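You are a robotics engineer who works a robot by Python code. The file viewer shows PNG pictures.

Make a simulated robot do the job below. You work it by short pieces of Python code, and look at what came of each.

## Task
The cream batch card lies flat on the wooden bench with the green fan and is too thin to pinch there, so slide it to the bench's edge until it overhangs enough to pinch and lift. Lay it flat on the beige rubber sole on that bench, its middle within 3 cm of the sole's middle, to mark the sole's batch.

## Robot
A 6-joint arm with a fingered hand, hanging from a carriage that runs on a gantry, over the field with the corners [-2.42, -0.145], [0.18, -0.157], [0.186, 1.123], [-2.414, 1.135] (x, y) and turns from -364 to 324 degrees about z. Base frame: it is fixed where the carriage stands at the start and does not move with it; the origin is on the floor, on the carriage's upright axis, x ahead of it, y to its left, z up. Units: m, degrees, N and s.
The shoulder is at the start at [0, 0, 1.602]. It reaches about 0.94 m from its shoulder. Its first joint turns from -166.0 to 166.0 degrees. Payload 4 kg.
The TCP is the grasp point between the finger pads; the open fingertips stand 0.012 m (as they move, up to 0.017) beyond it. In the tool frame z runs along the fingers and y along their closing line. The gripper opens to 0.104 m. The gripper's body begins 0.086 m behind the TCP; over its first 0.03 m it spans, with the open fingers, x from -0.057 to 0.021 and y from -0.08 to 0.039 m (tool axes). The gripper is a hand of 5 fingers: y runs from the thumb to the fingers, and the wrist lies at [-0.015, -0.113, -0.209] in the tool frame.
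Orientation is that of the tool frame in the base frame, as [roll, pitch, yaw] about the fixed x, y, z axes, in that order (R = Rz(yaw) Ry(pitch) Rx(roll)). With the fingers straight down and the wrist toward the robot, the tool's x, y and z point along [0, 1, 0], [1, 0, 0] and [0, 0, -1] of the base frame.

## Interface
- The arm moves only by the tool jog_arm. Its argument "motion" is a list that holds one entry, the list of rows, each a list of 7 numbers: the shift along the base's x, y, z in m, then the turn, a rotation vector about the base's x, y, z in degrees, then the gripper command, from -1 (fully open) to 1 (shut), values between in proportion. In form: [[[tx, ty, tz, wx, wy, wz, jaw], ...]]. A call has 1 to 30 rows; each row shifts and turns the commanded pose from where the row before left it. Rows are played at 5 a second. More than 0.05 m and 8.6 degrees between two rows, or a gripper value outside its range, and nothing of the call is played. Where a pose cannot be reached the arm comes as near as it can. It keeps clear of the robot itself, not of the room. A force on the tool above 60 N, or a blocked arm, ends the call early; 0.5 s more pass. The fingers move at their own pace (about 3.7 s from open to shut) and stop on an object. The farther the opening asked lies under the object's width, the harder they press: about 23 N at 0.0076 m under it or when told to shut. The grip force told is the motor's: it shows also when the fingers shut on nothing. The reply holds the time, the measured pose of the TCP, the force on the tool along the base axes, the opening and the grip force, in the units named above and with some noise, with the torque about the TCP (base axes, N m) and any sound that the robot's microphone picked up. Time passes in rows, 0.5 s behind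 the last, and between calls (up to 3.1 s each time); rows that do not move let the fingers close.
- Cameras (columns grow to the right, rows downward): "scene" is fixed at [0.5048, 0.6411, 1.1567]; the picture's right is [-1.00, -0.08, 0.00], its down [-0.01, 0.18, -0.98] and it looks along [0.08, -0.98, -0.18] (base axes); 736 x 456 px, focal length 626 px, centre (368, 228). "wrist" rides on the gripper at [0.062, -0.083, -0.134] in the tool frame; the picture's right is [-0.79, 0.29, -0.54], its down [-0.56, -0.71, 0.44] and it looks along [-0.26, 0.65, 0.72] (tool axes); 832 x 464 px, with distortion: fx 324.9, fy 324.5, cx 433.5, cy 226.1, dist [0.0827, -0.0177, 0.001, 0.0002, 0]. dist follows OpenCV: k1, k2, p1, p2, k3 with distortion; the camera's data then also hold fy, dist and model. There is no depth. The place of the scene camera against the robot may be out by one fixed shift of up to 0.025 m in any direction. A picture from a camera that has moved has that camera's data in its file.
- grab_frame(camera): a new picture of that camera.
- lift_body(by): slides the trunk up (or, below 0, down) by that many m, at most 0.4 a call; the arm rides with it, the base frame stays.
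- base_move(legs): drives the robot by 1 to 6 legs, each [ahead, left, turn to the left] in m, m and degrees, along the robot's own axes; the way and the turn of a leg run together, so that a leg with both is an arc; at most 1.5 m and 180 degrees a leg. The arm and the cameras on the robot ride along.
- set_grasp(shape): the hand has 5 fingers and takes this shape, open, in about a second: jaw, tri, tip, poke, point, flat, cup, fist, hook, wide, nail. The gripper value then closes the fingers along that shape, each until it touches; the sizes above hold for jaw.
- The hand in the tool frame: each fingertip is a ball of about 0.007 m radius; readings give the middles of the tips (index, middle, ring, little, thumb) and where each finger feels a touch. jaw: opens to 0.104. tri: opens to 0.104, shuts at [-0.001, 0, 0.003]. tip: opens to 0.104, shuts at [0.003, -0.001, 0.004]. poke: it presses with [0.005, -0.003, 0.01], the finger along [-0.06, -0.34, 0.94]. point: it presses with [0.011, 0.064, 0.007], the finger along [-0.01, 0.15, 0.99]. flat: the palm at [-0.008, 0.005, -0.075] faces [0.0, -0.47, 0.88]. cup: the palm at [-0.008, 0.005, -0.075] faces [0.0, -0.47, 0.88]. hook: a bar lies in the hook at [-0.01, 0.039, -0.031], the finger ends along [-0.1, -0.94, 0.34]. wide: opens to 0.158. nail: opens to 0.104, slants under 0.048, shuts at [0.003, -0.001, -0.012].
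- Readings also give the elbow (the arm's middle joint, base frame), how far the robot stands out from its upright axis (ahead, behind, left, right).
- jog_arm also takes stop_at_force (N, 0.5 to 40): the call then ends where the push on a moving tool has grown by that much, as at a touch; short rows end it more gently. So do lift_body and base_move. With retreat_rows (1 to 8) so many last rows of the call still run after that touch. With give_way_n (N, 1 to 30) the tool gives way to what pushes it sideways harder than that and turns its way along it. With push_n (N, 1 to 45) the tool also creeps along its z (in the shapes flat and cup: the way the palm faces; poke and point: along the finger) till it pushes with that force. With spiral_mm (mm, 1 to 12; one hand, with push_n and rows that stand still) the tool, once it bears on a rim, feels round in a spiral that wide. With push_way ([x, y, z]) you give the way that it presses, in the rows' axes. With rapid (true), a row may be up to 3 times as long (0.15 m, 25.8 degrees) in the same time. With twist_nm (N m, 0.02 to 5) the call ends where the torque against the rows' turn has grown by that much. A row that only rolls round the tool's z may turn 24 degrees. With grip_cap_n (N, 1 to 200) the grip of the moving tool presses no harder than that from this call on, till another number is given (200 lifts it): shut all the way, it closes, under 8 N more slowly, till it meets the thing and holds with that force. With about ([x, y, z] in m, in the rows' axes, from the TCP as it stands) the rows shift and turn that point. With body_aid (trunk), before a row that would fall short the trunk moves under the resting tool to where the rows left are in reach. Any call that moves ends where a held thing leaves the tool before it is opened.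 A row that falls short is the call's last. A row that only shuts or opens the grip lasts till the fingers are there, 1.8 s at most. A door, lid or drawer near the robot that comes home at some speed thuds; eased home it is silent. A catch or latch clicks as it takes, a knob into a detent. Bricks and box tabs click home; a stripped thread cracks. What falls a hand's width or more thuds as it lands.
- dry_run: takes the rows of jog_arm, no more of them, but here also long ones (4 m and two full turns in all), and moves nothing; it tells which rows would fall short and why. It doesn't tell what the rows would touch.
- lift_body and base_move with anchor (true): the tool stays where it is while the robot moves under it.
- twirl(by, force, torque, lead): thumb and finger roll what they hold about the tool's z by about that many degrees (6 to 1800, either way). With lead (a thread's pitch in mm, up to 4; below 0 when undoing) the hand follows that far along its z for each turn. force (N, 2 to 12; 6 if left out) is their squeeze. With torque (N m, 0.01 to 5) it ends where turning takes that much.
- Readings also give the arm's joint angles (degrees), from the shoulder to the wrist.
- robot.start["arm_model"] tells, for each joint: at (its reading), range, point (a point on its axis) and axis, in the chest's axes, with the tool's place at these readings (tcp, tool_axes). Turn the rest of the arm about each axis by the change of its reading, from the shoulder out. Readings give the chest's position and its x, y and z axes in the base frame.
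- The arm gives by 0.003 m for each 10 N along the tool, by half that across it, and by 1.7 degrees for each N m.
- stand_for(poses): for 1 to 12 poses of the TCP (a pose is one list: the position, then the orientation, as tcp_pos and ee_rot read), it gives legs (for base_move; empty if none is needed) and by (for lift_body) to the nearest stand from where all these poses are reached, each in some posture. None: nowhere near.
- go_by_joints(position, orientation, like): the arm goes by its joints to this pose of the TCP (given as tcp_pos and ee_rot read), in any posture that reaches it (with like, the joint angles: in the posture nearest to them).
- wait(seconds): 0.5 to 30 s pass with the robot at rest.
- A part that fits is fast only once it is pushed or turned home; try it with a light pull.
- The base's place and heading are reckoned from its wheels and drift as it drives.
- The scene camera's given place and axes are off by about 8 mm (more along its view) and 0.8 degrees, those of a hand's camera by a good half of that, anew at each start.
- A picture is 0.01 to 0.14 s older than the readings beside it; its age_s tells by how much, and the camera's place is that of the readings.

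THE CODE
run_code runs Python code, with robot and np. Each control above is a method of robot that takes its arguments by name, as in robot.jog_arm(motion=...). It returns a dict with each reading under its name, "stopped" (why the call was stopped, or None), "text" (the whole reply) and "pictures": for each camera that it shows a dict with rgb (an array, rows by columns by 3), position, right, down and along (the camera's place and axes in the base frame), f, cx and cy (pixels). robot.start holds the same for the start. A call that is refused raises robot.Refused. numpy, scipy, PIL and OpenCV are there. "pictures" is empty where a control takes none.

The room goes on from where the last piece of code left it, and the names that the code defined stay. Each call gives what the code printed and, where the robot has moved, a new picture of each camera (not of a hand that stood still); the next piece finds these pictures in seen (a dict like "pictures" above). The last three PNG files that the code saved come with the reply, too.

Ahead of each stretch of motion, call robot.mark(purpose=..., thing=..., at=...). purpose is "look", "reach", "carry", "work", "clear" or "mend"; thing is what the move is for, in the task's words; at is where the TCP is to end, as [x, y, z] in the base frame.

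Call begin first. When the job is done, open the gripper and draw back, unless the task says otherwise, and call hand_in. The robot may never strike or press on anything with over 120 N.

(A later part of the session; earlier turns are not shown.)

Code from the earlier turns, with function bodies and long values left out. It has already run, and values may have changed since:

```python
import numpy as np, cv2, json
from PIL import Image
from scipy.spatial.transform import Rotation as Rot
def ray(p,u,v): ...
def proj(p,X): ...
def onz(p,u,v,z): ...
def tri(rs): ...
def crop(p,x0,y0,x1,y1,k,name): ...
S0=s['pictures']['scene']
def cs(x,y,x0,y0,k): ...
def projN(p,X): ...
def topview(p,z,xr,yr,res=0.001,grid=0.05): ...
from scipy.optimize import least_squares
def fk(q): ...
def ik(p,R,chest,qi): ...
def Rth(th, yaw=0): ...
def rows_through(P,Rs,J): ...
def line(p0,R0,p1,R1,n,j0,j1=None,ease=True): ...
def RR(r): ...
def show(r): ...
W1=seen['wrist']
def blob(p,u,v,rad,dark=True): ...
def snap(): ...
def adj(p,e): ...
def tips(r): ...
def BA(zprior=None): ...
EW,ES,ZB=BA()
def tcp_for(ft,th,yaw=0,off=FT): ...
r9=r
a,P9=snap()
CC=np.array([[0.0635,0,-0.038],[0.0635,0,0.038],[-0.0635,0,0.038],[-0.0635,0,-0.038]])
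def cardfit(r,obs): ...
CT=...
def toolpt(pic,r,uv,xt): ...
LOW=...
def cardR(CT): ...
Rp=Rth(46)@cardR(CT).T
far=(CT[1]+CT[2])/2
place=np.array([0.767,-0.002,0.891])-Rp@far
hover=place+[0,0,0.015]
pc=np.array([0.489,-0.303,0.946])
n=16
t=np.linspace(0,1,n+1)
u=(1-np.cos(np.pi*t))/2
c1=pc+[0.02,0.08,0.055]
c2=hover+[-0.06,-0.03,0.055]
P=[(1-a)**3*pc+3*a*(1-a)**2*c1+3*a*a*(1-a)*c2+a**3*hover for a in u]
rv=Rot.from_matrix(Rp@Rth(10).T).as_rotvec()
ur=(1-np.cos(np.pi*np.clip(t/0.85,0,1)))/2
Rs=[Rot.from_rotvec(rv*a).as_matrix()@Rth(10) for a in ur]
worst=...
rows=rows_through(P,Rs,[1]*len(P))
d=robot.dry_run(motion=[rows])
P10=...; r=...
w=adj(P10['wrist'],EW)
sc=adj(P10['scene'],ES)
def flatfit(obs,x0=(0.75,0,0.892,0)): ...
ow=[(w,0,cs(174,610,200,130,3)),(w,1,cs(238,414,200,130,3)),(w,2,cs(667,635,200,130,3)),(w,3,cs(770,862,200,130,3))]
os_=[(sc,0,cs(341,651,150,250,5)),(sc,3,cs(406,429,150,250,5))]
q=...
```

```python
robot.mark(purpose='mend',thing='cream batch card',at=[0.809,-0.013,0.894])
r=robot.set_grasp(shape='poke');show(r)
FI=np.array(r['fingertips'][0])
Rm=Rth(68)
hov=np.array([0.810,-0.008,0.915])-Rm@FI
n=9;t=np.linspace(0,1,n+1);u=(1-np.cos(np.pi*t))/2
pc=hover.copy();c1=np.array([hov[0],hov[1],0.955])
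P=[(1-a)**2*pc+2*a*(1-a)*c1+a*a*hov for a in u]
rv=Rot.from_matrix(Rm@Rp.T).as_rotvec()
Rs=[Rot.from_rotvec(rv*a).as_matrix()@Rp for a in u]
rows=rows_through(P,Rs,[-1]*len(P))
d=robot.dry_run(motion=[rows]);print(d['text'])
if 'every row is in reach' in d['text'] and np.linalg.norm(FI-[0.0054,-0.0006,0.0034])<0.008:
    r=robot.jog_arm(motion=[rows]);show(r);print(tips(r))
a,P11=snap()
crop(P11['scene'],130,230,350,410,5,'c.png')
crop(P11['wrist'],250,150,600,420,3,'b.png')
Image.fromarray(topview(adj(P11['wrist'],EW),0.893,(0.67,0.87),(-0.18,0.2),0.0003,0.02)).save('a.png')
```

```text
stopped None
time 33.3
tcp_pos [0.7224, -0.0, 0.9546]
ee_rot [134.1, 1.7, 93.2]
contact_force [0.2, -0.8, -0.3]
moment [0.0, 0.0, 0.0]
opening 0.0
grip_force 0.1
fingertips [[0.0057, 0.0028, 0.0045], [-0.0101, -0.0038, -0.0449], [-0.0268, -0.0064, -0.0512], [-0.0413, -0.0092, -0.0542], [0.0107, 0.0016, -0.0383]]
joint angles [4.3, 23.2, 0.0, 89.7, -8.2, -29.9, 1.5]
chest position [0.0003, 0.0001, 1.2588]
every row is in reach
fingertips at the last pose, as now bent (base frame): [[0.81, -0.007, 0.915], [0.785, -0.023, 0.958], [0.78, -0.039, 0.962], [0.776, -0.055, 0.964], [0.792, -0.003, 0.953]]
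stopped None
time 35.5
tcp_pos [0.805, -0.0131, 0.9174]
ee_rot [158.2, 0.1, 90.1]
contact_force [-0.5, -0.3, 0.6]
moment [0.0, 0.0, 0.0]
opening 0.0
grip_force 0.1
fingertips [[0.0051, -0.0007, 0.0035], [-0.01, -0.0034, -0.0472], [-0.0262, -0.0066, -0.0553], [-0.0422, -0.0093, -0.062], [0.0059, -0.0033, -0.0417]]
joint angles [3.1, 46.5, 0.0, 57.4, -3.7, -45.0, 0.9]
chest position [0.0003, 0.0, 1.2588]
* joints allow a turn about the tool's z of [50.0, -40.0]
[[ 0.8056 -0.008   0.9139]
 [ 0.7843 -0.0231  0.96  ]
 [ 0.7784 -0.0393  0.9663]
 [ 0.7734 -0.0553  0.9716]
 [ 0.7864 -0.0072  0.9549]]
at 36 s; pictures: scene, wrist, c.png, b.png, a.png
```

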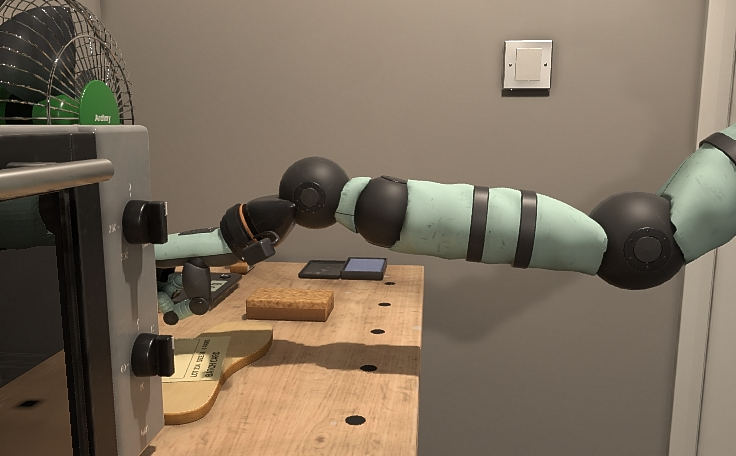

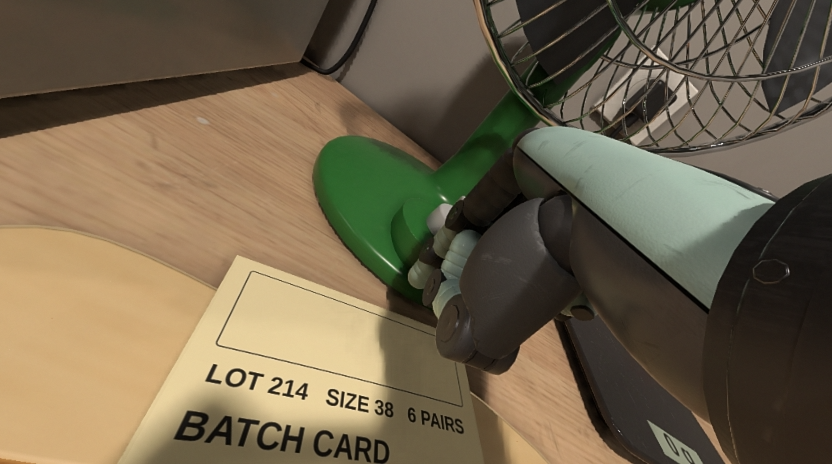

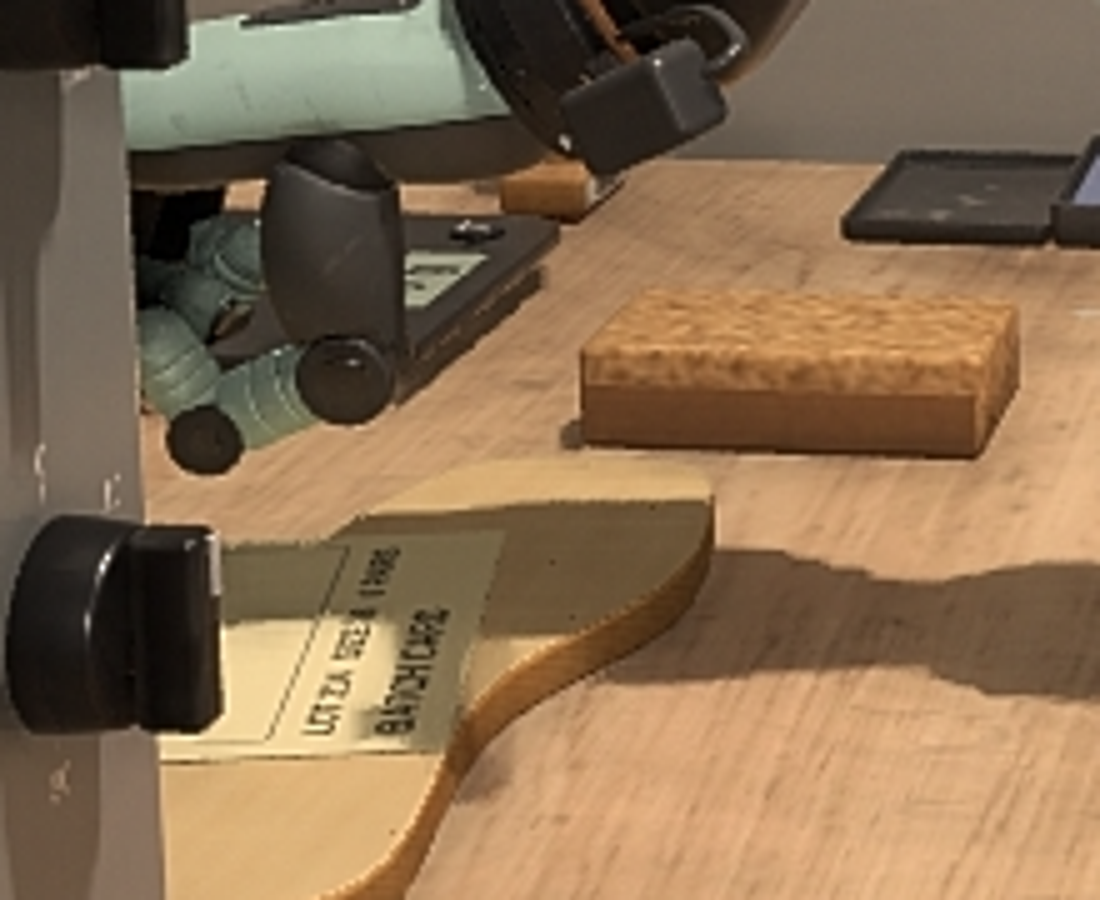

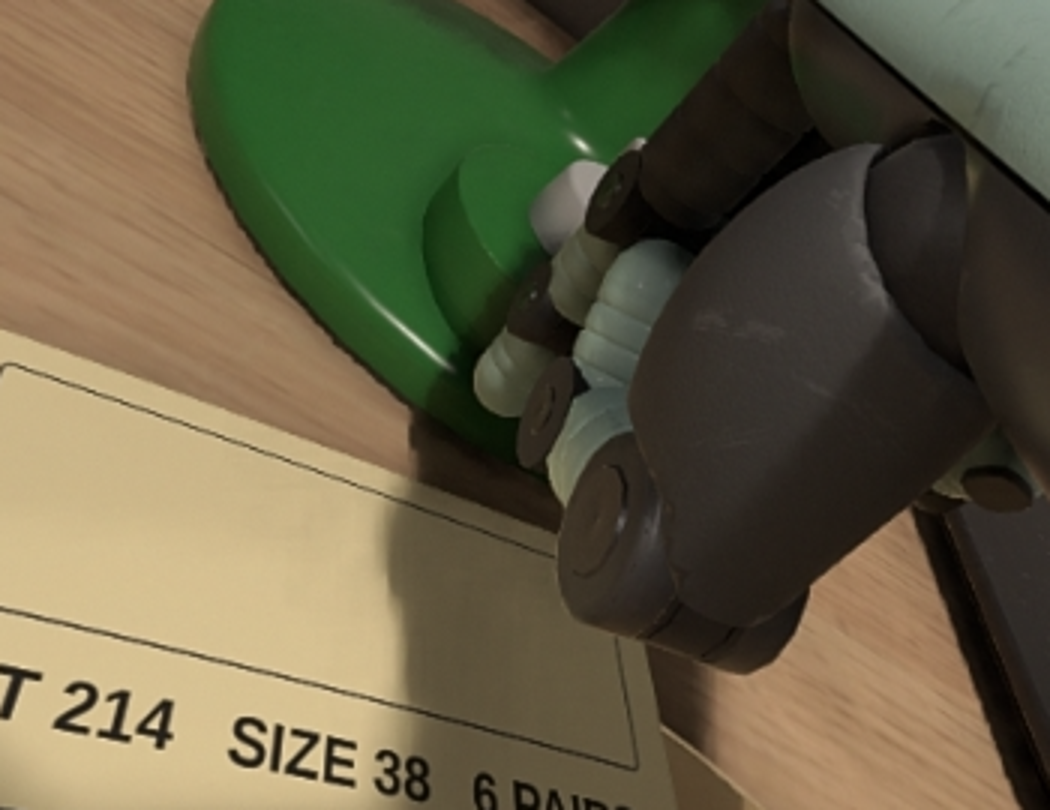

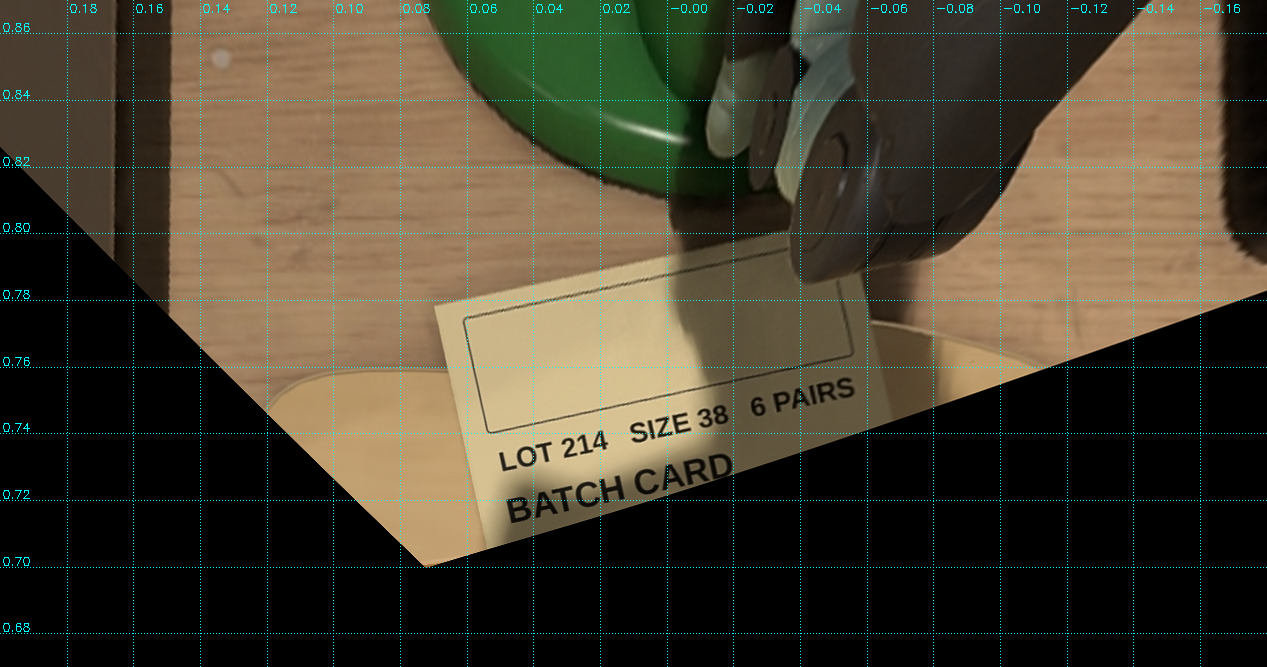

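```python
o,d_=ray(adj(P11['scene'],ES),*cs(205,472,130,230,5));kn=o+d_*(0.0-o[1])/d_[1];print('thumb knuckle low',kn)
if kn[2]-0.022>0.897:
    p=np.array(r['tcp_pos'])
    robot.mark(purpose='mend',thing='cream batch card',at=[float(v) for v in p+[-0.027,0,-0.022]])
    rows=[[0.002,0,-0.003,0,0,0,-1],[0.0013,0,-0.005,0,0,0,-1],[0,0,-0.005,0,0,0,-1],[0,0,-0.005,0,0,0,-1],[0,0,-0.003,0,0,0,-1],[-0.002,0,-0.001,0,0,0,-1]]
    rows+=[[-dx,0,0,0,0,0,-1] for dx in (0.003,0.004,0.004,0.004,0.004,0.004,0.003,0.002)]
    r=robot.jog_arm(motion=[rows],stop_at_force=4);show(r);print(tips(r)[0])
    a,P12=snap()
    Image.fromarray(topview(adj(P12['wrist'],EW),0.893,(0.65,0.85),(-0.18,0.2),0.0003,0.02)).save('a.png')
    Image.fromarray(topview(adj(P12['scene'],ES),0.893,(0.65,0.85),(-0.18,0.2),0.0003,0.02)).save('b.png')
```

```text
thumb knuckle low [0.7767 0.     0.9297]
stopped None
time 38.8
tcp_pos [0.7785, -0.012, 0.8934]
ee_rot [158.0, 0.1, 90.2]
contact_force [-0.2, 0.8, 0.7]
moment [0.07, 0.02, 0.02]
opening 0.0
grip_force 0.1
fingertips [[0.0051, -0.0007, 0.0035], [-0.01, -0.0034, -0.0472], [-0.0262, -0.0066, -0.0553], [-0.0422, -0.0093, -0.062], [0.0059, -0.0033, -0.0417]]
joint angles [3.2, 40.6, 0.0, 64.6, -4.0, -46.2, 1.1]
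chest position [0.0003, 0.0001, 1.2588]
* joints allow a turn about the tool's z of [60.0, -50.0]
[ 0.7791 -0.0069  0.8899]
at 39 s; pictures: scene, wrist, a.png, b.png
```

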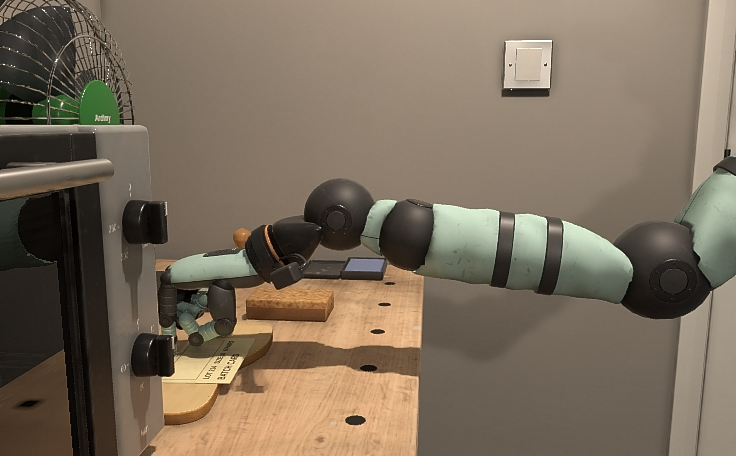

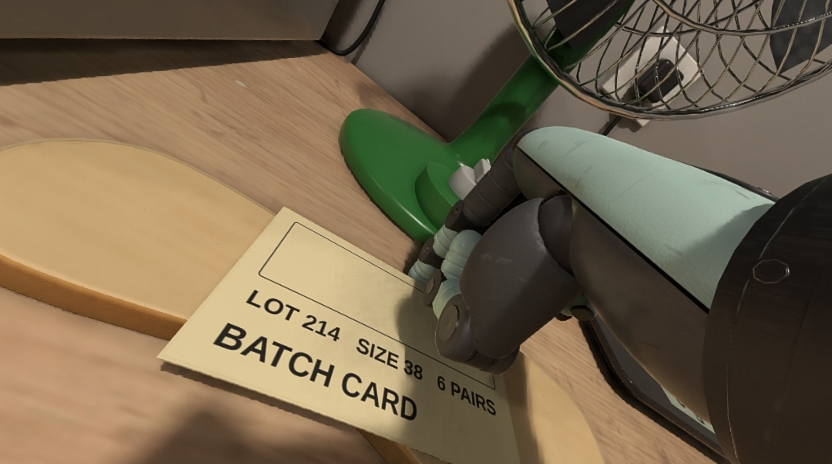

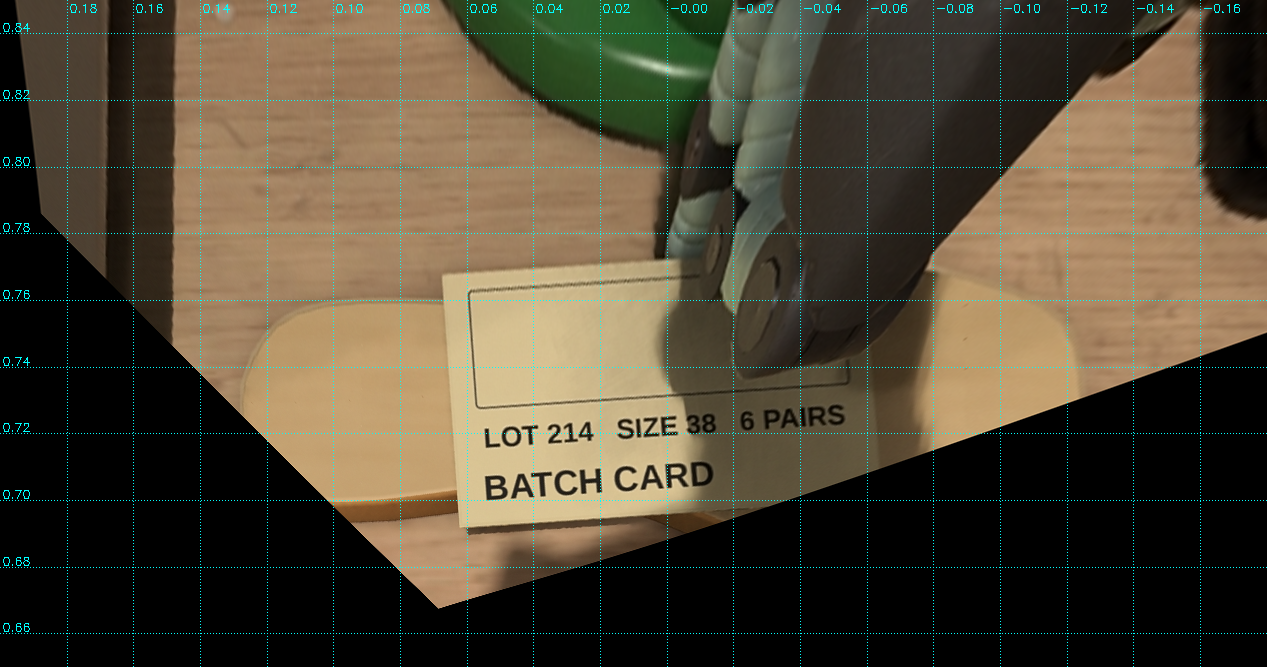

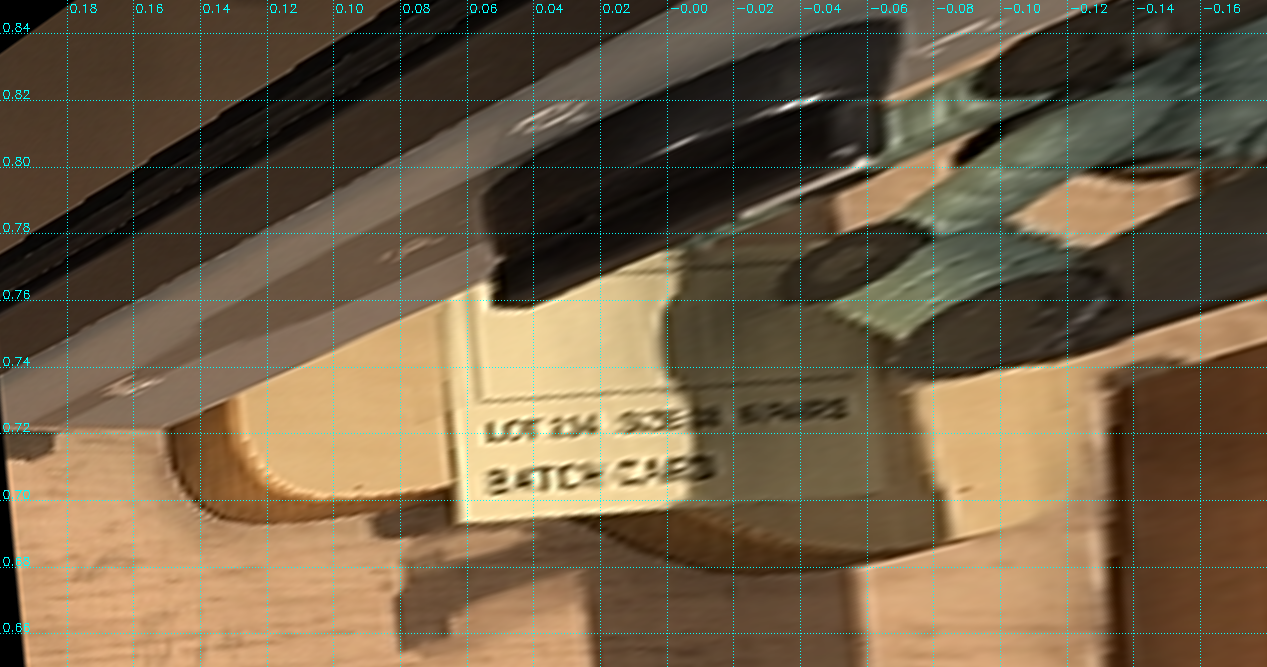

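```python
p=np.array(r['tcp_pos']);end=np.array([0.60,-0.012,1.02])
P=[p,p+[0.004,0,0.0005],p+[0.007,0,0.005],p+[0.008,0,0.016]]
n=9;t=np.linspace(0,1,n+1)[1:];u=np.sin(t*np.pi/2)*0.55+0.45*(1-np.cos(np.pi*t))/2
b0=P[-1];c1=b0+[0,0,0.09]
P+=[(1-a)**2*b0+2*a*(1-a)*c1+a*a*end for a in u]
Rs=[Rth(68)]*4+[Rth(68-4*a) for a in u]
rows=rows_through(P,Rs,[-1]*len(P))
d=robot.dry_run(motion=[rows]);print(d['text'])
if 'every row is in reach' in d['text']:
    robot.mark(purpose='clear',thing='cream batch card',at=[float(v) for v in end])
    r=robot.jog_arm(motion=[rows]);print(r['stopped'])
    r=robot.set_grasp(shape='jaw');show(r)
    a,P13=snap()
    Image.fromarray(topview(adj(P13['wrist'],EW),0.893,(0.65,0.85),(-0.18,0.2),0.0003,0.02)).save('a.png')
    crop(P13['scene'],130,270,350,440,5,'c.png')
    Image.fromarray(np.clip(np.abs(P13['scene']['rgb'].astype(int)-S0['rgb'])*3,0,255).astype(np.uint8)).save('b.png')
```

```text
every row is in reach
fingertips at the last pose, as now bent (base frame): [[0.602, -0.008, 1.019], [0.576, -0.023, 1.062], [0.57, -0.039, 1.068], [0.565, -0.055, 1.074], [0.58, -0.007, 1.057]]
None
stopped None
time 42.8
tcp_pos [0.6014, -0.0125, 1.0212]
ee_rot [153.9, -0.2, 90.1]
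contact_force [0.0, -0.8, 0.0]
moment [0.03, 0.04, 0.0]
opening 0.0945
grip_force 0.0
fingertips [[0.0096, 0.0569, 0.0033], [-0.0103, 0.0523, 0.0036], [-0.0311, 0.0538, 0.0013], [-0.0528, 0.0479, -0.0147], [0.0011, -0.0555, 0.0038]]
joint angles [14.0, 29.3, 0.0, 117.2, -65.2, -76.1, 58.2]
chest position [0.0003, 0.0001, 1.2588]
at 43 s; pictures: scene, wrist, a.png, c.png, b.png
```

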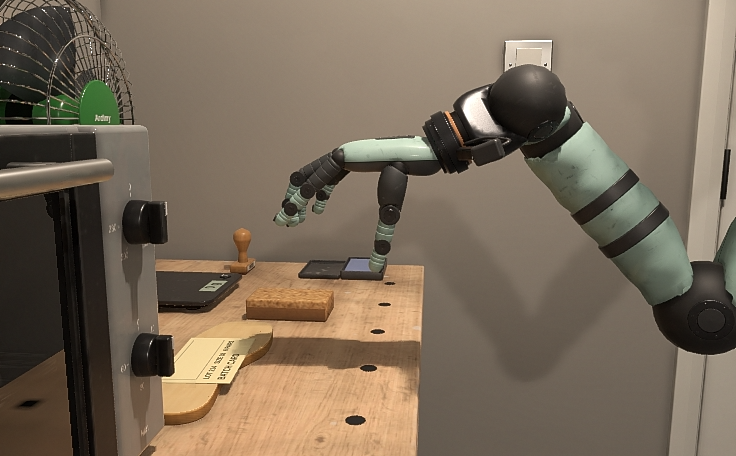

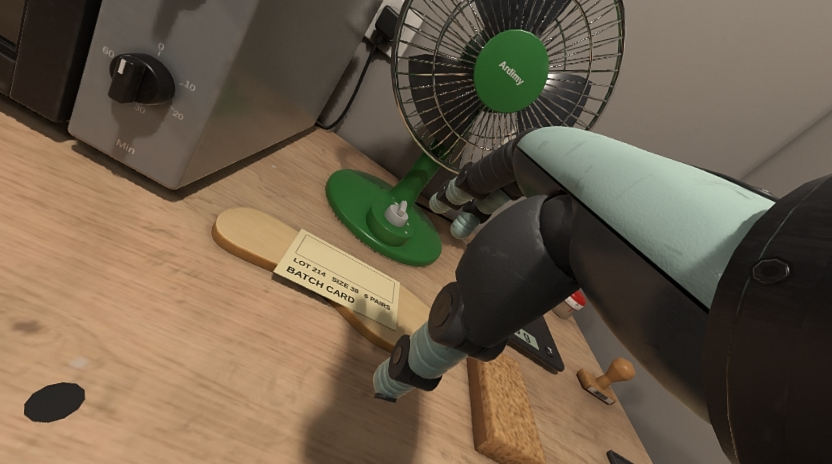

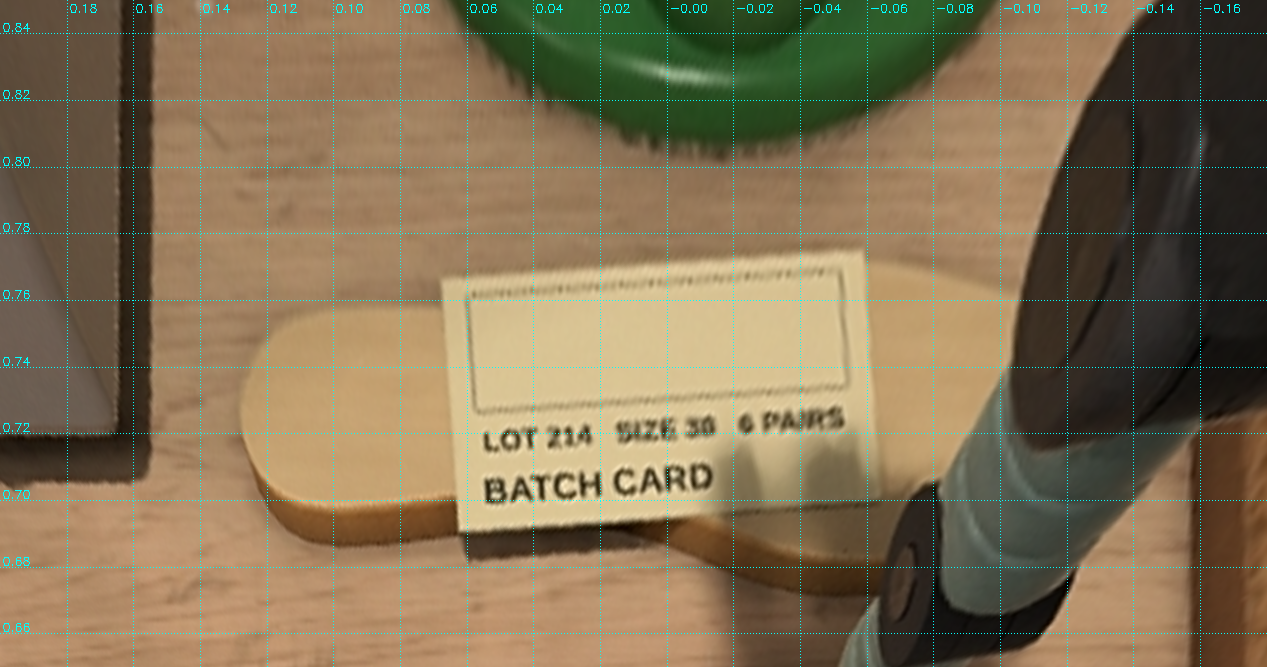

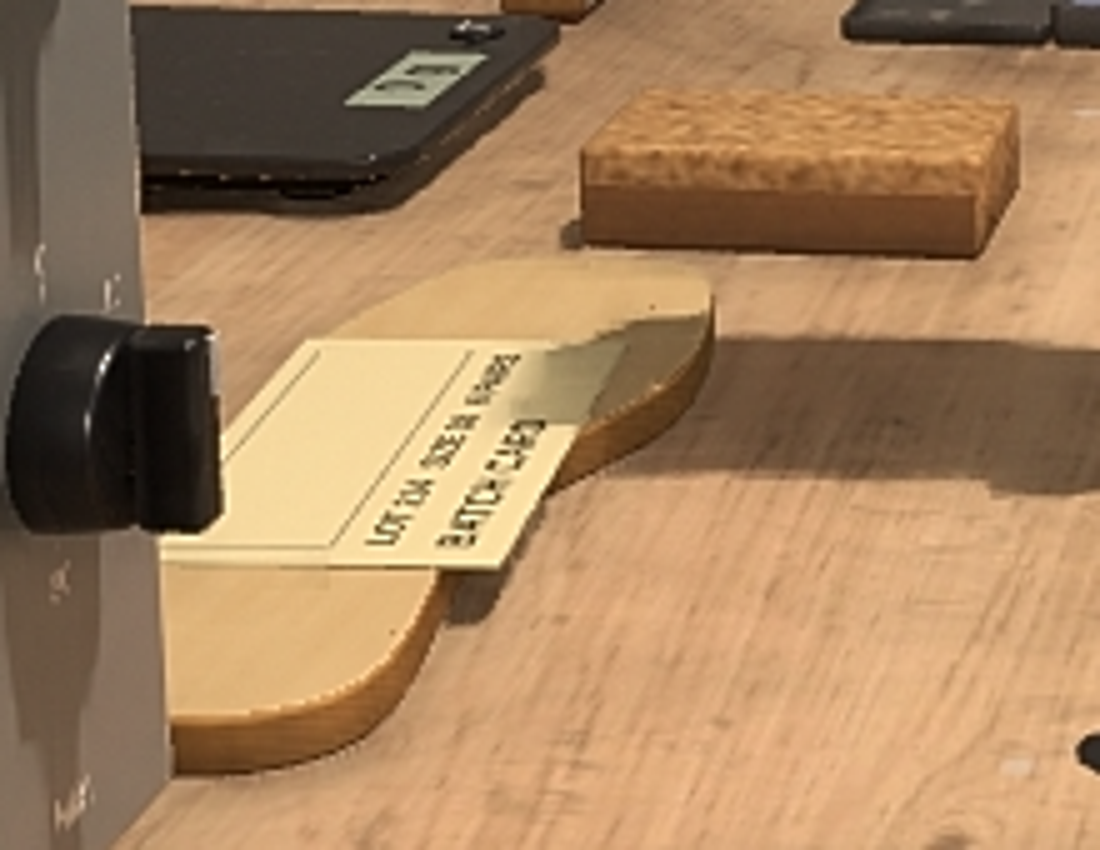

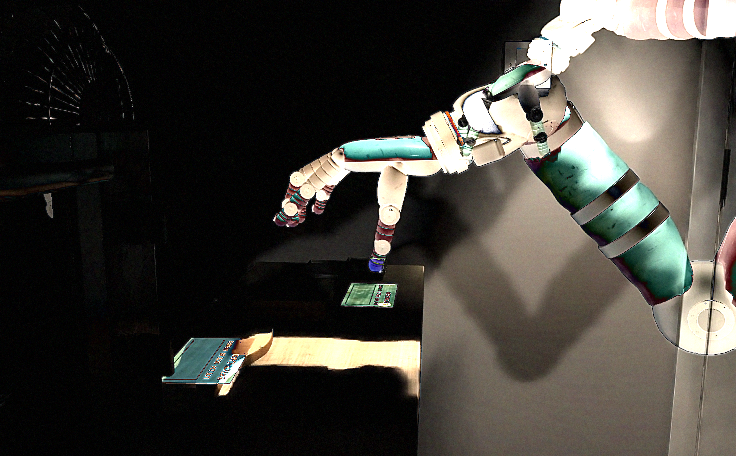

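Request:
hand_in()

```text
Handed in.
```

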